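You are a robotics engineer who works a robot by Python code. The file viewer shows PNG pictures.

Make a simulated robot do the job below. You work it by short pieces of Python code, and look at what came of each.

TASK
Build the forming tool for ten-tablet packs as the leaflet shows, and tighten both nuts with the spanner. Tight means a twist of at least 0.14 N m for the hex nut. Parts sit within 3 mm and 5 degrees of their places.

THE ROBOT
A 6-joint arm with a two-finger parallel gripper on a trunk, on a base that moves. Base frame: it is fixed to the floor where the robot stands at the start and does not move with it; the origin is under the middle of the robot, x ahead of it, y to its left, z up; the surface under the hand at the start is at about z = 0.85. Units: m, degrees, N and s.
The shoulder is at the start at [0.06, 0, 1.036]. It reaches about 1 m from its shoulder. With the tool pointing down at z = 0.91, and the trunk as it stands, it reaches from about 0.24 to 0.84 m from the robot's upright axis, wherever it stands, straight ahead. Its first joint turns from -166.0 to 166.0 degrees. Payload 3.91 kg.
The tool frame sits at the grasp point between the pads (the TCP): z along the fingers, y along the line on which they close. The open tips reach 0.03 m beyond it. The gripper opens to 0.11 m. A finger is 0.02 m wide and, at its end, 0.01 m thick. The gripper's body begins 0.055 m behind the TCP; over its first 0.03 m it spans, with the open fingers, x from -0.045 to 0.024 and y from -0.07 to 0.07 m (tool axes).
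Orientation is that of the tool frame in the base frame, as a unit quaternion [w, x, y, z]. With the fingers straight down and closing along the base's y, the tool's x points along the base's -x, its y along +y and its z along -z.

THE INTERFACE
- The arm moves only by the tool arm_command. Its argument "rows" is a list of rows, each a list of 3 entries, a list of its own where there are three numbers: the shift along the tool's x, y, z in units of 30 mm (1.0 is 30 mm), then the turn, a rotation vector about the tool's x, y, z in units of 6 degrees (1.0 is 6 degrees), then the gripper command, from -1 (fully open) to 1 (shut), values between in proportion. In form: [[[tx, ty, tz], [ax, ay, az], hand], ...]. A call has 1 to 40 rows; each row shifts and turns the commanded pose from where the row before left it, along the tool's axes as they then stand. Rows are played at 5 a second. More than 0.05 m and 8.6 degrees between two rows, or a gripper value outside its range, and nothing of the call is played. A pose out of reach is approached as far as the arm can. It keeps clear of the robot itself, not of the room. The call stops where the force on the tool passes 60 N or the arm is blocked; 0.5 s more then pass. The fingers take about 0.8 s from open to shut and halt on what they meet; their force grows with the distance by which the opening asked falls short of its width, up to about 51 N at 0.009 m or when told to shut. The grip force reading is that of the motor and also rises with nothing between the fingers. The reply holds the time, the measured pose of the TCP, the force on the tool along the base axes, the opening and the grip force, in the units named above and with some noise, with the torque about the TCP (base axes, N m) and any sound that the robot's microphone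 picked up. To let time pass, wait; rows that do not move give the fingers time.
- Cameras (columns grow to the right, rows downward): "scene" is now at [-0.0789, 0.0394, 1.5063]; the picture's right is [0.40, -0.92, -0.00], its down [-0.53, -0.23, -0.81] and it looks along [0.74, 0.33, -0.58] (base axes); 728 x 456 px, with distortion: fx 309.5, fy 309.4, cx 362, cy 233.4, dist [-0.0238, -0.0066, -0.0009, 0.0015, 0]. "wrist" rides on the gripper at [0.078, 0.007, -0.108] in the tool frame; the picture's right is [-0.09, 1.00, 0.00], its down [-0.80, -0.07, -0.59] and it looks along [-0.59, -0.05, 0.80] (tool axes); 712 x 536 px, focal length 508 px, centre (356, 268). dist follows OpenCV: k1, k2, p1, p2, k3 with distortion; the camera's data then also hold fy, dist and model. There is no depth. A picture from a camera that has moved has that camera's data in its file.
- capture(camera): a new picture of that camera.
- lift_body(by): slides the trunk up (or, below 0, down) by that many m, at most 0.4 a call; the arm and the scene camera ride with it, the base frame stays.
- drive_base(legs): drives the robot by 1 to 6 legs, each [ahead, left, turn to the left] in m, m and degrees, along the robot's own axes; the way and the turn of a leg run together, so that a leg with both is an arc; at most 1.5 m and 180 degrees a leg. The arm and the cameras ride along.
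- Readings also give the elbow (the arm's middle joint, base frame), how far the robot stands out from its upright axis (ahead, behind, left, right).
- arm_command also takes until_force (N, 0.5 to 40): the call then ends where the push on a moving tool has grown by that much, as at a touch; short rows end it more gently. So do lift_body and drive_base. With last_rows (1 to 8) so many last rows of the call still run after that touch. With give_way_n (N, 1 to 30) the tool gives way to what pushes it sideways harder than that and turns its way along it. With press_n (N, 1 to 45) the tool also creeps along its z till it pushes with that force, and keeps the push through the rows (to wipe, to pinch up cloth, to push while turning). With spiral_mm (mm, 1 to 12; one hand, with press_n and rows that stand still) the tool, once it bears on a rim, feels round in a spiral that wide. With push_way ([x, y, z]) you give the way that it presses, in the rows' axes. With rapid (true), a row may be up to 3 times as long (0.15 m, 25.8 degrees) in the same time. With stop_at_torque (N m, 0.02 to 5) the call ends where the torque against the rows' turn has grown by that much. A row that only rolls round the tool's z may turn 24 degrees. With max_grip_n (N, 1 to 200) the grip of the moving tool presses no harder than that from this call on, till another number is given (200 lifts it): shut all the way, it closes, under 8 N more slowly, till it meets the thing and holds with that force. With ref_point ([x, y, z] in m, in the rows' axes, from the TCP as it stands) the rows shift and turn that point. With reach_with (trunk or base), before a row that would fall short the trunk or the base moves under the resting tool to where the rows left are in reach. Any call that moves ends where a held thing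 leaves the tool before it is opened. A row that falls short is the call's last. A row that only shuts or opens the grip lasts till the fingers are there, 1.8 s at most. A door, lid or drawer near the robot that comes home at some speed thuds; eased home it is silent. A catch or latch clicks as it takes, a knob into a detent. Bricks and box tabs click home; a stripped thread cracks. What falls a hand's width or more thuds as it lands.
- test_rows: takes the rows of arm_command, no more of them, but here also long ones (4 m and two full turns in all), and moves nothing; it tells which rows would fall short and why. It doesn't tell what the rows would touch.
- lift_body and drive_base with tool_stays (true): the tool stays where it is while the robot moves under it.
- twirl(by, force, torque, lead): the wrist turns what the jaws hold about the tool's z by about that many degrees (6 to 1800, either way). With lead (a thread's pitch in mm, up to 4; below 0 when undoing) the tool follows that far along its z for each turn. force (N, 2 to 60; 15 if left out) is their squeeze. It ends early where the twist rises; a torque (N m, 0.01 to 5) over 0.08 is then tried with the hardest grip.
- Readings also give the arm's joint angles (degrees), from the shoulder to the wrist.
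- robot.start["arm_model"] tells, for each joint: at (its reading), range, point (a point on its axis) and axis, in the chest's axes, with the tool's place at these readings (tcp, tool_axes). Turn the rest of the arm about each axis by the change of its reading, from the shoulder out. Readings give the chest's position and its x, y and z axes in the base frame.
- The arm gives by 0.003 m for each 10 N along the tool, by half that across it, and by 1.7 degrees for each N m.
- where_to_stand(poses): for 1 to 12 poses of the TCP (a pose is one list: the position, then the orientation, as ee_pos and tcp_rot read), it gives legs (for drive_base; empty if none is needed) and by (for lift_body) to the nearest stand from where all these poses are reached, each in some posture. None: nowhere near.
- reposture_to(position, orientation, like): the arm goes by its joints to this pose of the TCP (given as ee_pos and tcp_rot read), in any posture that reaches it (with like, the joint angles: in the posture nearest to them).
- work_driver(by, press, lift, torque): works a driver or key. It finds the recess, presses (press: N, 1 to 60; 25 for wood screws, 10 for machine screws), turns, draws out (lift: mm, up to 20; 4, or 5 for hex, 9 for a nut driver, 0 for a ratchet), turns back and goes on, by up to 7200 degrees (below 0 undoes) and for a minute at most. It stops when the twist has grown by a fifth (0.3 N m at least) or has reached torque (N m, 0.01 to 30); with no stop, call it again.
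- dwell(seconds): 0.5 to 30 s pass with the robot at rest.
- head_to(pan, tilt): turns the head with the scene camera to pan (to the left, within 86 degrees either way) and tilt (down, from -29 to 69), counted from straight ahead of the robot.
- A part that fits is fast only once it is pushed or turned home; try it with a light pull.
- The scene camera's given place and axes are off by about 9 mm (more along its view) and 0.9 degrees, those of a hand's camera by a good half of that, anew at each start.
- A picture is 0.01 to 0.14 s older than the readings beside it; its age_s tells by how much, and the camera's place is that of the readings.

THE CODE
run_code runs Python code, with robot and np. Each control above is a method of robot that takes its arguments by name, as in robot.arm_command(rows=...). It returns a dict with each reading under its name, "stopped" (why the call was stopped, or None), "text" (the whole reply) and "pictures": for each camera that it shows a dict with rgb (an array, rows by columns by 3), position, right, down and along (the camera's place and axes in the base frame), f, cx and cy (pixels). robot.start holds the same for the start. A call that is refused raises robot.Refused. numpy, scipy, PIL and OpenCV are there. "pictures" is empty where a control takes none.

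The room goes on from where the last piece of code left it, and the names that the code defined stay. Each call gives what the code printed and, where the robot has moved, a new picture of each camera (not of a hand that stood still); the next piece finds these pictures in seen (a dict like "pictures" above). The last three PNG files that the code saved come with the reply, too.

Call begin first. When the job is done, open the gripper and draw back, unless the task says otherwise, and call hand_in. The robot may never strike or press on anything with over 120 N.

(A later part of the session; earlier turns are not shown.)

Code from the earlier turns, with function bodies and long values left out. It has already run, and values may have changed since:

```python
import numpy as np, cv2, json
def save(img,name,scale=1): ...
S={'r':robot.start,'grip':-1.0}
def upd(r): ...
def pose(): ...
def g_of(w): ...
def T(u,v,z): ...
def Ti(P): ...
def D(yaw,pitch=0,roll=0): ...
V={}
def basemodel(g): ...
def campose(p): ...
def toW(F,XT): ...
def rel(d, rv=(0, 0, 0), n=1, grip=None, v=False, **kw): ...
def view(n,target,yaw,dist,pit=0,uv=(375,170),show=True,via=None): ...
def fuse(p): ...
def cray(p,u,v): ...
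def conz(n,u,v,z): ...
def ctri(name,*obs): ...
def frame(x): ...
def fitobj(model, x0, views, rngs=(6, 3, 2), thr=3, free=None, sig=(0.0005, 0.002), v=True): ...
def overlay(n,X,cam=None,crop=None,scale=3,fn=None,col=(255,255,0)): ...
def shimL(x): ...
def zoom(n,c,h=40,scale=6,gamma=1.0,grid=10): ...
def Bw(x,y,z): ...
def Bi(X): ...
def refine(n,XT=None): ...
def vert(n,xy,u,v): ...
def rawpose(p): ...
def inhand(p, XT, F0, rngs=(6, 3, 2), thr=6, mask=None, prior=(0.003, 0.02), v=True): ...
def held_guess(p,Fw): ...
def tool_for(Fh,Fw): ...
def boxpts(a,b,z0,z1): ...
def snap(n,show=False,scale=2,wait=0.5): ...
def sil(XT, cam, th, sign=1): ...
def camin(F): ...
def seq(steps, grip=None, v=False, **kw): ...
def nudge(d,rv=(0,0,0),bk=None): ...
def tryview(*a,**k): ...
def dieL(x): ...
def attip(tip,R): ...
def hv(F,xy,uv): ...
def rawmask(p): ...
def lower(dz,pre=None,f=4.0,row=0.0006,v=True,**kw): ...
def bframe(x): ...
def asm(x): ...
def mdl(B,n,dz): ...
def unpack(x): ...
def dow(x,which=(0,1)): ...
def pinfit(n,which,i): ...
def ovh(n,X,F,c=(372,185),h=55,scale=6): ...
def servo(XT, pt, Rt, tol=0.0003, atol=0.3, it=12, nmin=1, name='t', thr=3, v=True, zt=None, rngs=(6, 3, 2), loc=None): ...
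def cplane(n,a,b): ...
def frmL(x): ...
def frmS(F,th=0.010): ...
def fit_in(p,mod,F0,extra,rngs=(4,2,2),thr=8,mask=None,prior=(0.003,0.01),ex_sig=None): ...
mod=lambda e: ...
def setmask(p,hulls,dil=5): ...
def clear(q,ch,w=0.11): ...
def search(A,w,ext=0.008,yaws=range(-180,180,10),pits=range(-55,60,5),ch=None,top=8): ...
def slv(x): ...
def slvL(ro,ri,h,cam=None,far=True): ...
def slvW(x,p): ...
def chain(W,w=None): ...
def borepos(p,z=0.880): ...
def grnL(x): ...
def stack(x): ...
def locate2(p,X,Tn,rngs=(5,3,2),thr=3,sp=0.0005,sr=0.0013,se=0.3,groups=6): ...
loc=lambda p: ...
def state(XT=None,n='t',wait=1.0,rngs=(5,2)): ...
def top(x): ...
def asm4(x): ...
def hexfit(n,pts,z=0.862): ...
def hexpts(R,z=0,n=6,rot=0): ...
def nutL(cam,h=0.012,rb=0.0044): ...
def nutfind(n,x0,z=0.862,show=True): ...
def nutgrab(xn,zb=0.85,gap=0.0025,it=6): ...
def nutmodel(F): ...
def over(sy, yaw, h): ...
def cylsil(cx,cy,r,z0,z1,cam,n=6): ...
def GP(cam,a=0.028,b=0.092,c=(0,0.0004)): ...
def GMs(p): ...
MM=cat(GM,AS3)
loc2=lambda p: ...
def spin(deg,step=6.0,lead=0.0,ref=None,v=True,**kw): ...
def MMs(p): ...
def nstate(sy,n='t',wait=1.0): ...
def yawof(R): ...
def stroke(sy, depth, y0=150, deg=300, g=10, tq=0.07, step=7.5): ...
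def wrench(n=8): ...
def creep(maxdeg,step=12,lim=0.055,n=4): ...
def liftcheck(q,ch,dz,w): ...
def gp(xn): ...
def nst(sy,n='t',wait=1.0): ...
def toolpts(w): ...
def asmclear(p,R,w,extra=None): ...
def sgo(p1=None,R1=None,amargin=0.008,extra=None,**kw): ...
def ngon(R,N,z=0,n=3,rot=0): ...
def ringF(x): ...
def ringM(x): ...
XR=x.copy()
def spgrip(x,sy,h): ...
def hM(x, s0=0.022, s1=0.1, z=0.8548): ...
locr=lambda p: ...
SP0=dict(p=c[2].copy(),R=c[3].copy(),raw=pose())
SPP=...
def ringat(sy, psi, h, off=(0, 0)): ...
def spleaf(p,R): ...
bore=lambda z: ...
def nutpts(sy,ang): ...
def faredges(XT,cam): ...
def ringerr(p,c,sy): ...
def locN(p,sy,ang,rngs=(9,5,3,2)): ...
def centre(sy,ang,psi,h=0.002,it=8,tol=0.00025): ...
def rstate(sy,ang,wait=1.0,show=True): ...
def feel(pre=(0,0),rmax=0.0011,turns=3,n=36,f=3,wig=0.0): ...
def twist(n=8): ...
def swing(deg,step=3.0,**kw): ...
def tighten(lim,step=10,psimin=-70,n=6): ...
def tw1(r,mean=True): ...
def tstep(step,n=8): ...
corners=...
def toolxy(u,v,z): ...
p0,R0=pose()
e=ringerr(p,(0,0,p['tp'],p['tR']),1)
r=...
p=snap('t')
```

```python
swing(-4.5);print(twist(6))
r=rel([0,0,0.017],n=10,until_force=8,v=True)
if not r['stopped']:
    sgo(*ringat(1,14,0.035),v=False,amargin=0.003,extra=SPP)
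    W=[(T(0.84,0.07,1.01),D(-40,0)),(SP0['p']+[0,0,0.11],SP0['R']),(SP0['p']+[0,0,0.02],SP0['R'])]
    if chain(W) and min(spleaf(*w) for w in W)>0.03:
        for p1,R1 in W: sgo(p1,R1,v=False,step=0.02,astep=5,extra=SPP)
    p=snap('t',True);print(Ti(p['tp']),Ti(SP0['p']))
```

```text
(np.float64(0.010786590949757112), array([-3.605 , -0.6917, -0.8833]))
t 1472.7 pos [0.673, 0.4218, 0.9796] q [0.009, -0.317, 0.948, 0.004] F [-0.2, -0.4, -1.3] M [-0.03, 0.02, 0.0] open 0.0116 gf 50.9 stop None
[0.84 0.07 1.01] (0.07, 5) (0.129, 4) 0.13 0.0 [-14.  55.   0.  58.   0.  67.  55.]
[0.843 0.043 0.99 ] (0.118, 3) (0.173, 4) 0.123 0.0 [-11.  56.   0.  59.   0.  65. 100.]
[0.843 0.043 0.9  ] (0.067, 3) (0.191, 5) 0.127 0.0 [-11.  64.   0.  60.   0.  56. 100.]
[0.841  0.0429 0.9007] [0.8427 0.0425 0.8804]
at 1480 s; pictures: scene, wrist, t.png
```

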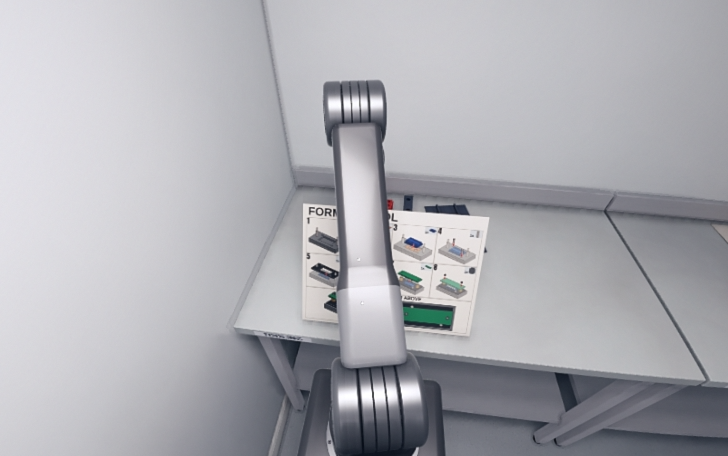

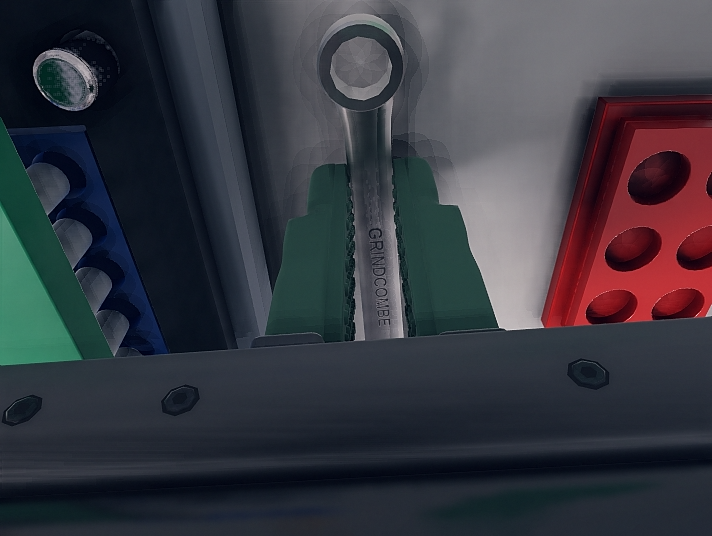

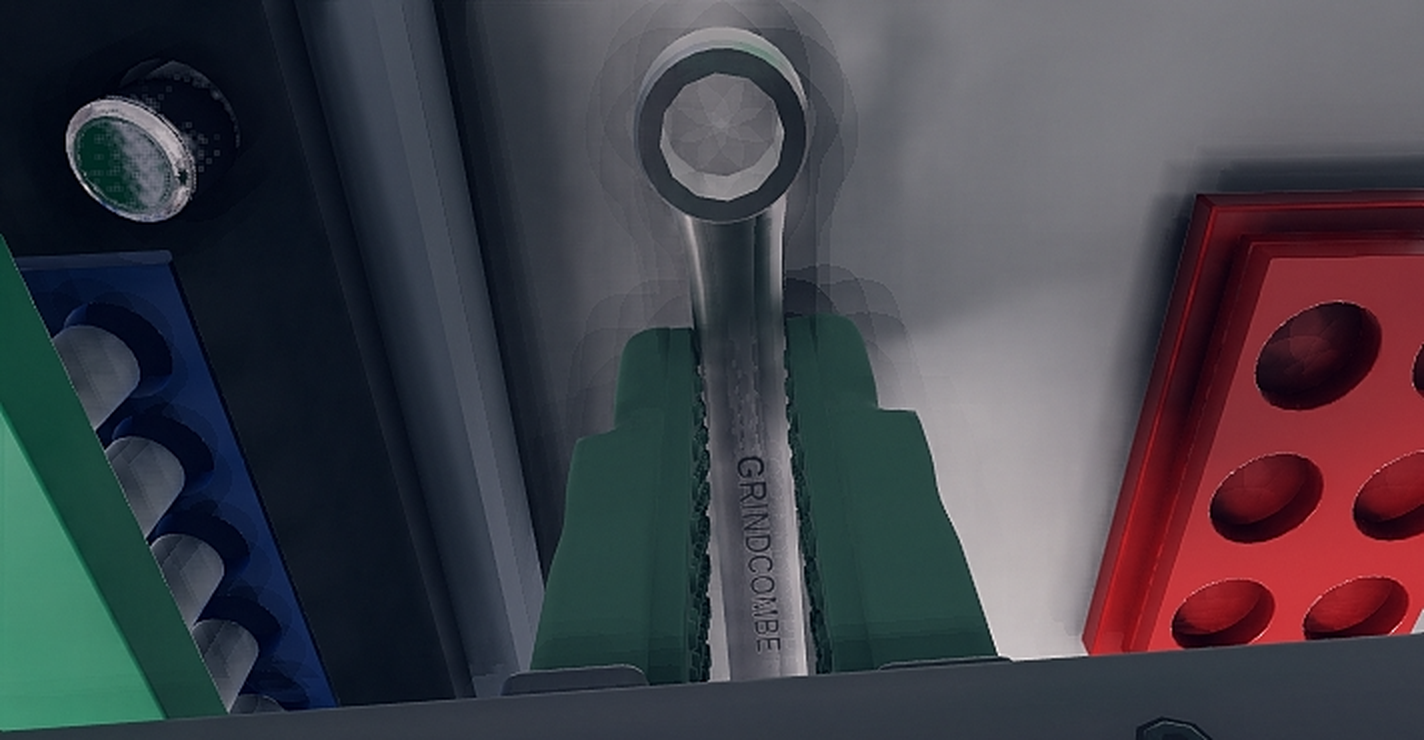

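```python
r=rel(T(0.0015,0,-0.013),n=5,until_force=4)
r=lower(0.011,f=2.5,row=0.0005)
p=snap('t',wait=1.0);print(Ti(p['tp']),S['r']['mean force'])
if r['stopped'] and p['tp'][2]<0.8835:
    rel([0,0,0],grip=g_of(0.026),max_grip_n=200)
    HELD=[];HOLE=[]
    r=rel([0,0,0.02],n=5,until_force=5,v=True)
    sgo(pose()[0]+[0,0,0.11],pose()[1],step=0.02)
p=snap('t',True)
```

```text
t 1485.7 pos [0.7548, 0.3791, 0.8819] q [0.0, 0.534, 0.845, 0.001] F [0.5, -0.3, 0.2] M [-0.13, -0.07, 0.03] open 0.0116 gf 50.8 stop stopped in row 18: the force on the tool changed by as much as was asked; the commanded pose now lies on the row's line, as far along as the tool got
[0.843  0.0438 0.8818] [-0.08, 0.02, 0.58]
t 1488.9 pos [0.7551, 0.378, 0.902] q [-0.004, 0.534, 0.846, 0.001] F [-0.2, 0.0, -0.2] M [0.0, 0.0, -0.01] open 0.0256 gf 0.1 stop None
t 1490.6 pos [0.7546, 0.3786, 1.0108] q [-0.004, 0.534, 0.846, 0.001] F [0.5, 0.3, 0.4] M [-0.03, 0.01, -0.03] open 0.0256 gf 0.1 stop None
at 1491 s; pictures: scene, wrist, t.png
```

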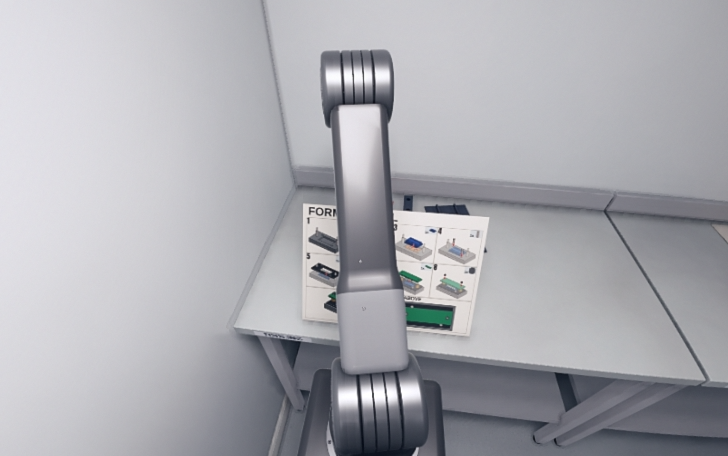

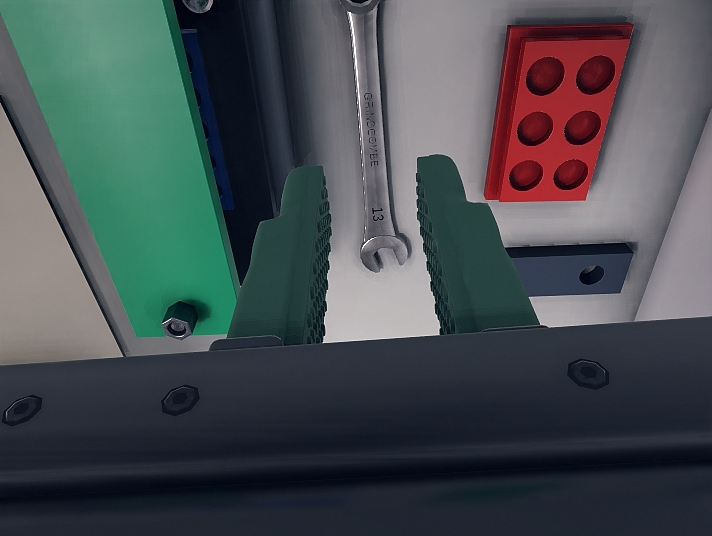

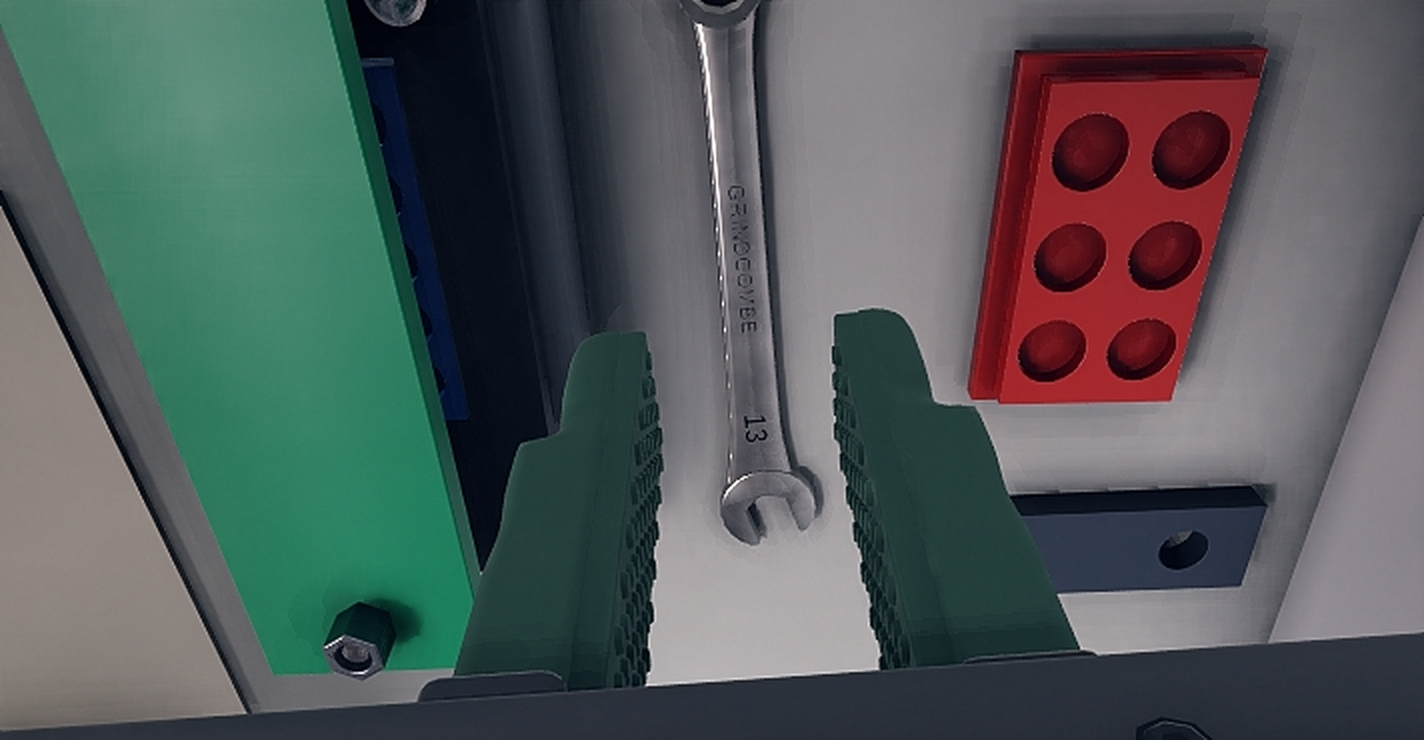

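```python
sgo(pose()[0]+[0,0,0.04],pose()[1],v=False)
rel([0,0,0],grip=-1)
tryview('f1',(0.765,0.032,0.90),-150,0.33,pit=0,uv=(372,150),show=False)
tryview('f2',(0.75,0.032,0.91),-90,0.33,pit=20,uv=(372,170),show=False)
tryview('f3',(0.77,0.032,0.90),-150,0.30,pit=-20,uv=(372,160),show=False)
for n in ('f1','f2','f3'):
    if n in V:
        p=V[n];c,x,m,k=locate2(p,*MM,rngs=(4,2,2));print(n,np.round(x[:3]*1000,2),np.round(np.degrees(x[3:]),2),round(m,2),k)
        save(p['rgb'][:370],n+'.png',2)
```

```text
f1 [0.8061 0.0636 1.0951] [-14.1, 44.9, 0.0, 62.1, 0.0, 72.8, 164.8]
f2 [0.7463 0.0276 1.1094] [-3.9, 36.5, 0.0, 72.5, 21.4, 70.6, 87.5]
f3 [0.8536 0.0858 1.0369] [-16.2, 64.8, 0.0, 35.9, -4.3, 98.5, 167.3]
f1 [ 0.31  0.59 -0.42] [ 0.02  0.01 -0.02] 0.31 379
f2 [ 0.87  0.08 -0.06] [-0.02 -0.01  0.  ] 0.38 445
f3 [-0.17 -0.42 -0.25] [-0.01  0.04  0.01] 0.31 467
at 1501 s; pictures: scene, wrist, f1.png, f2.png, f3.png
```

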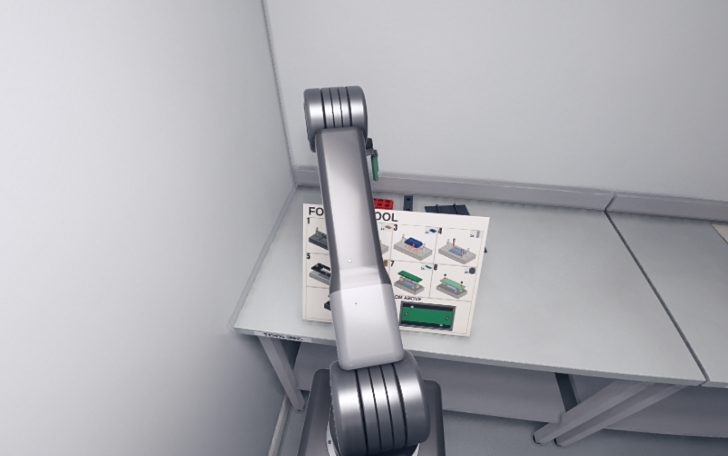

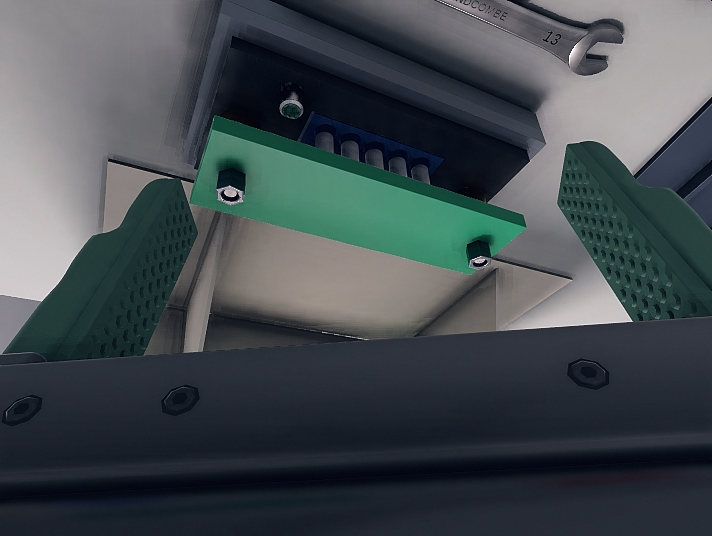

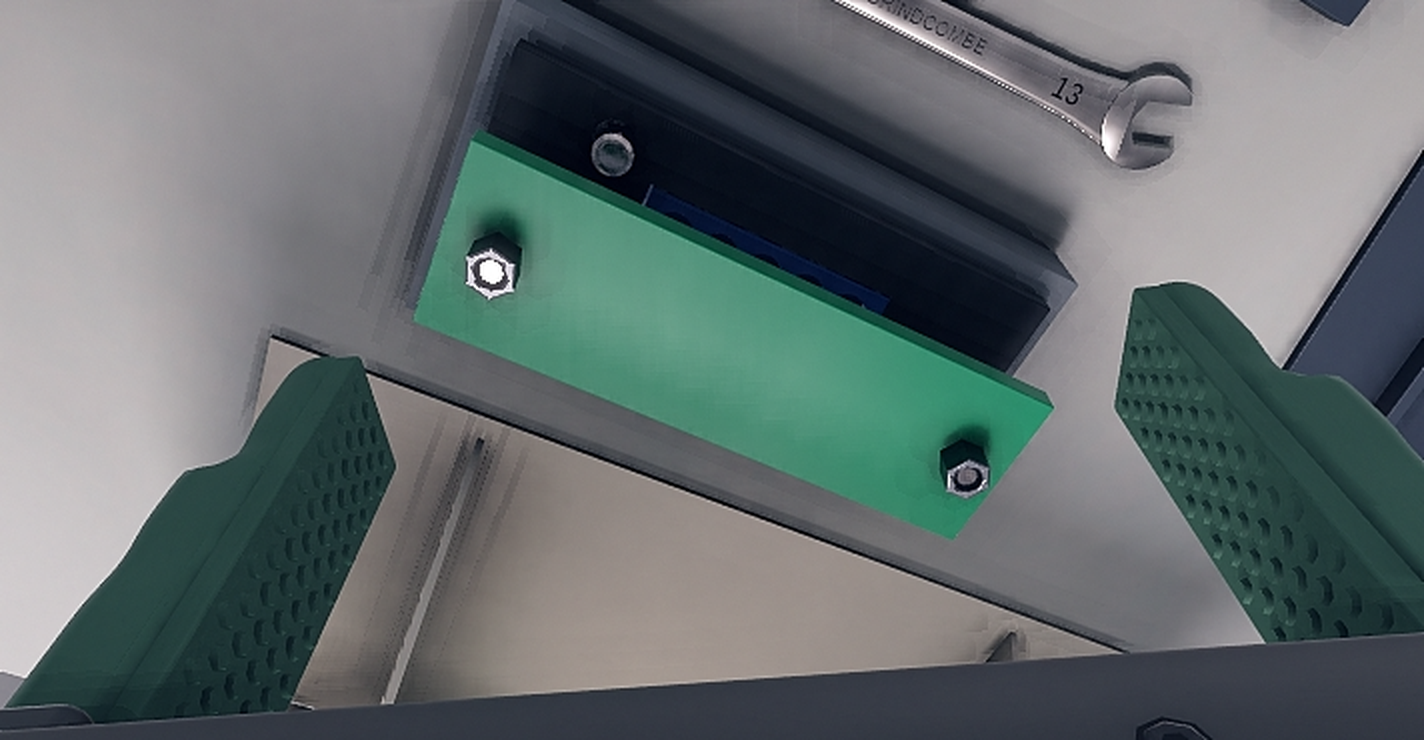

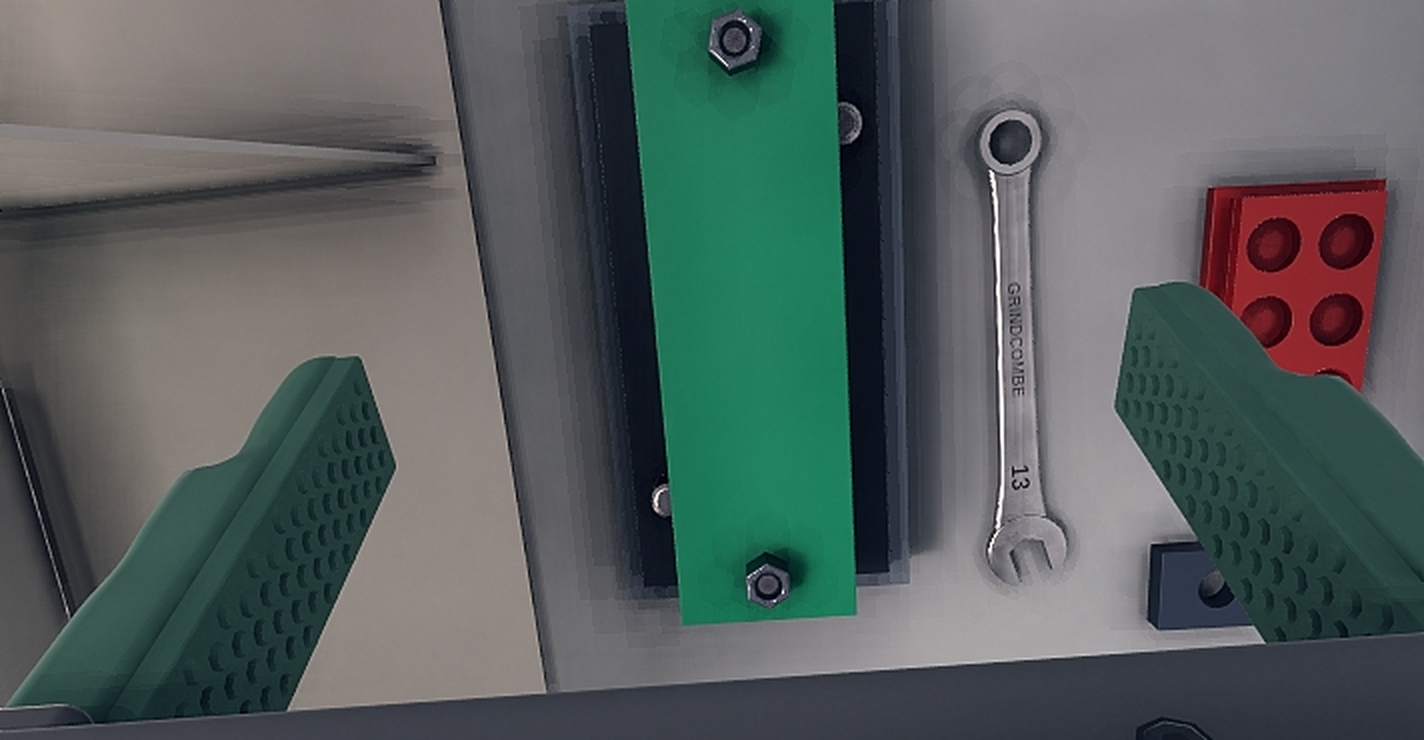

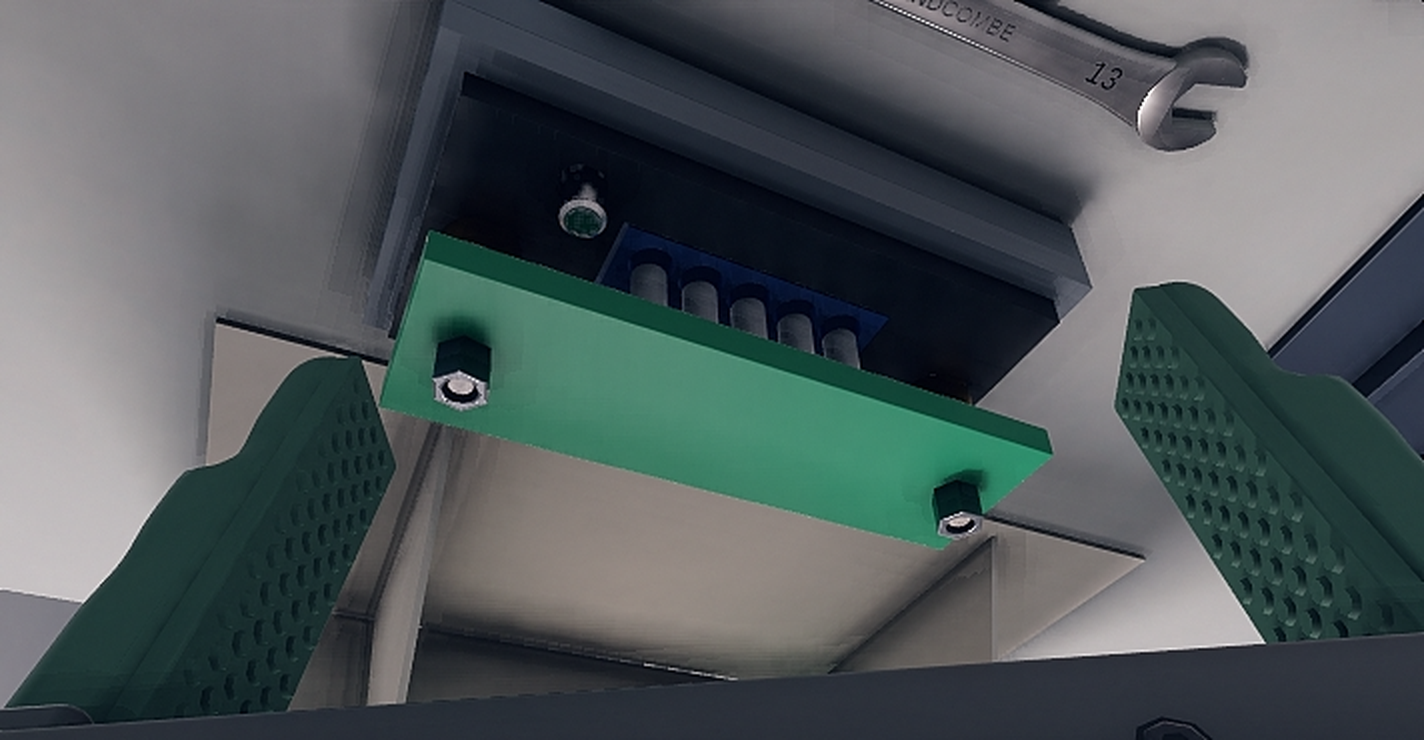

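```python
print('spanner ring now',conz('f2',505.3,71,0.8594),'was',XR[:3])
print('nuts',Bi(T(*ctri(None,('f1',246,136),('f2',367.5,19.5),('f3',230.5,194))))*1000,Bi(T(*ctri(None,('f1',483,239),('f2',383.5,292.5),('f3',479,261.5))))*1000)
W=[(T(0.82,0.05,1.15),D(-90,0)),(T(0.76,0.03,1.26),D(0,0)),(T(0.62,0.0,1.30),D(0,0))]
if chain(W):
    for p1,R1 in W: r=sgo(p1,R1,v=False,step=0.025,astep=6)
r=upd(robot.dwell(seconds=1));print(r['text'])
```

```text
spanner ring now [0.8417 0.0812 0.8594] was [0.8416 0.0806 0.8594]
nuts [-0.0556 75.7973 60.6982] [ -0.6526 -76.3223  60.7307]
[0.82 0.05 1.15] (0.125, 3) (0.125, 4) 0.069 0.0 [-12.  44.   0.  55.   0.  81. 103.]
[0.76 0.03 1.26] (0.131, 5) (0.185, 5) 0.152 0.0 [-12.  32.   0.  56.   0.  92.  13.]
[0.62 0.   1.3 ] (0.148, 5) (0.213, 4) 0.255 0.0 [-12.  12.   0.  76.   0.  92.  13.]
time_s: 1509.9
ee_pos: [0.5644, 0.2479, 1.3009]
tcp_rot: [0.0, -0.208, 0.978, -0.003]
force: [-0.8, -0.4, 0.2]
mean force: [0.27, -0.02, -0.2]
moment: [0.02, 0.0, 0.03]
opening: 0.1098
gripper_force: 0.1
joint angles: [-12.4, 12.0, 0.0, 76.1, -0.2, 92.0, 12.9]
elbow: [0.2385, 0.0845, 1.5434]
trunk travel left (down, up): [-0.529, 0.011]
robot x, y, heading: [0.1484, 0.0326, 24.3]
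stands out: [0.512, 0.28, 0.28, 0.28]
chest position: [0.1489, 0.0348, 1.1134]
chest axes: [[0.9098, 0.4151, -0.0005], [-0.4151, 0.9098, -0.0001], [0.0004, 0.0003, 1.0]]
head pan, tilt: [4.9, 44.9]
stops so far: 2, the hardest at 74 N
at 1510 s; pictures: scene, wrist
```

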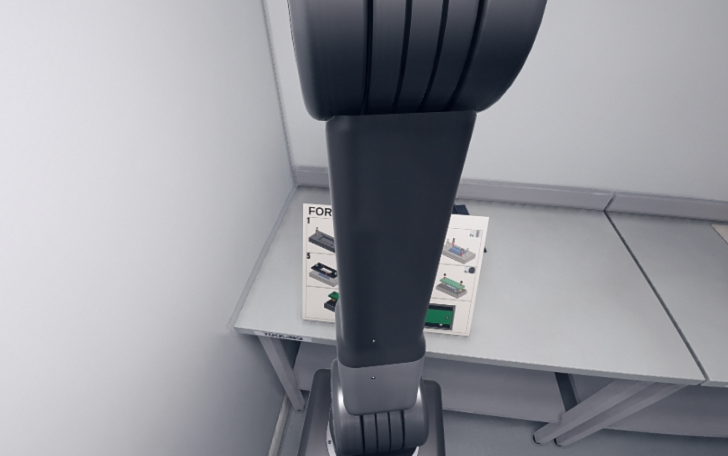

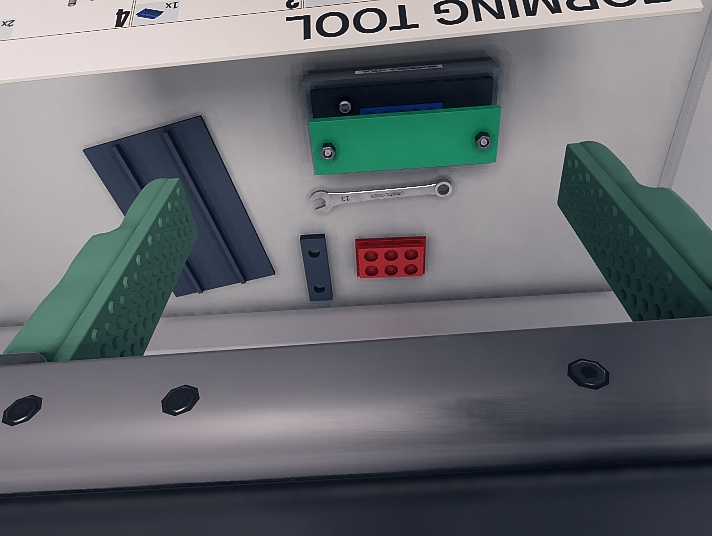

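Request:
hand_in()

```text
Handed in.
```

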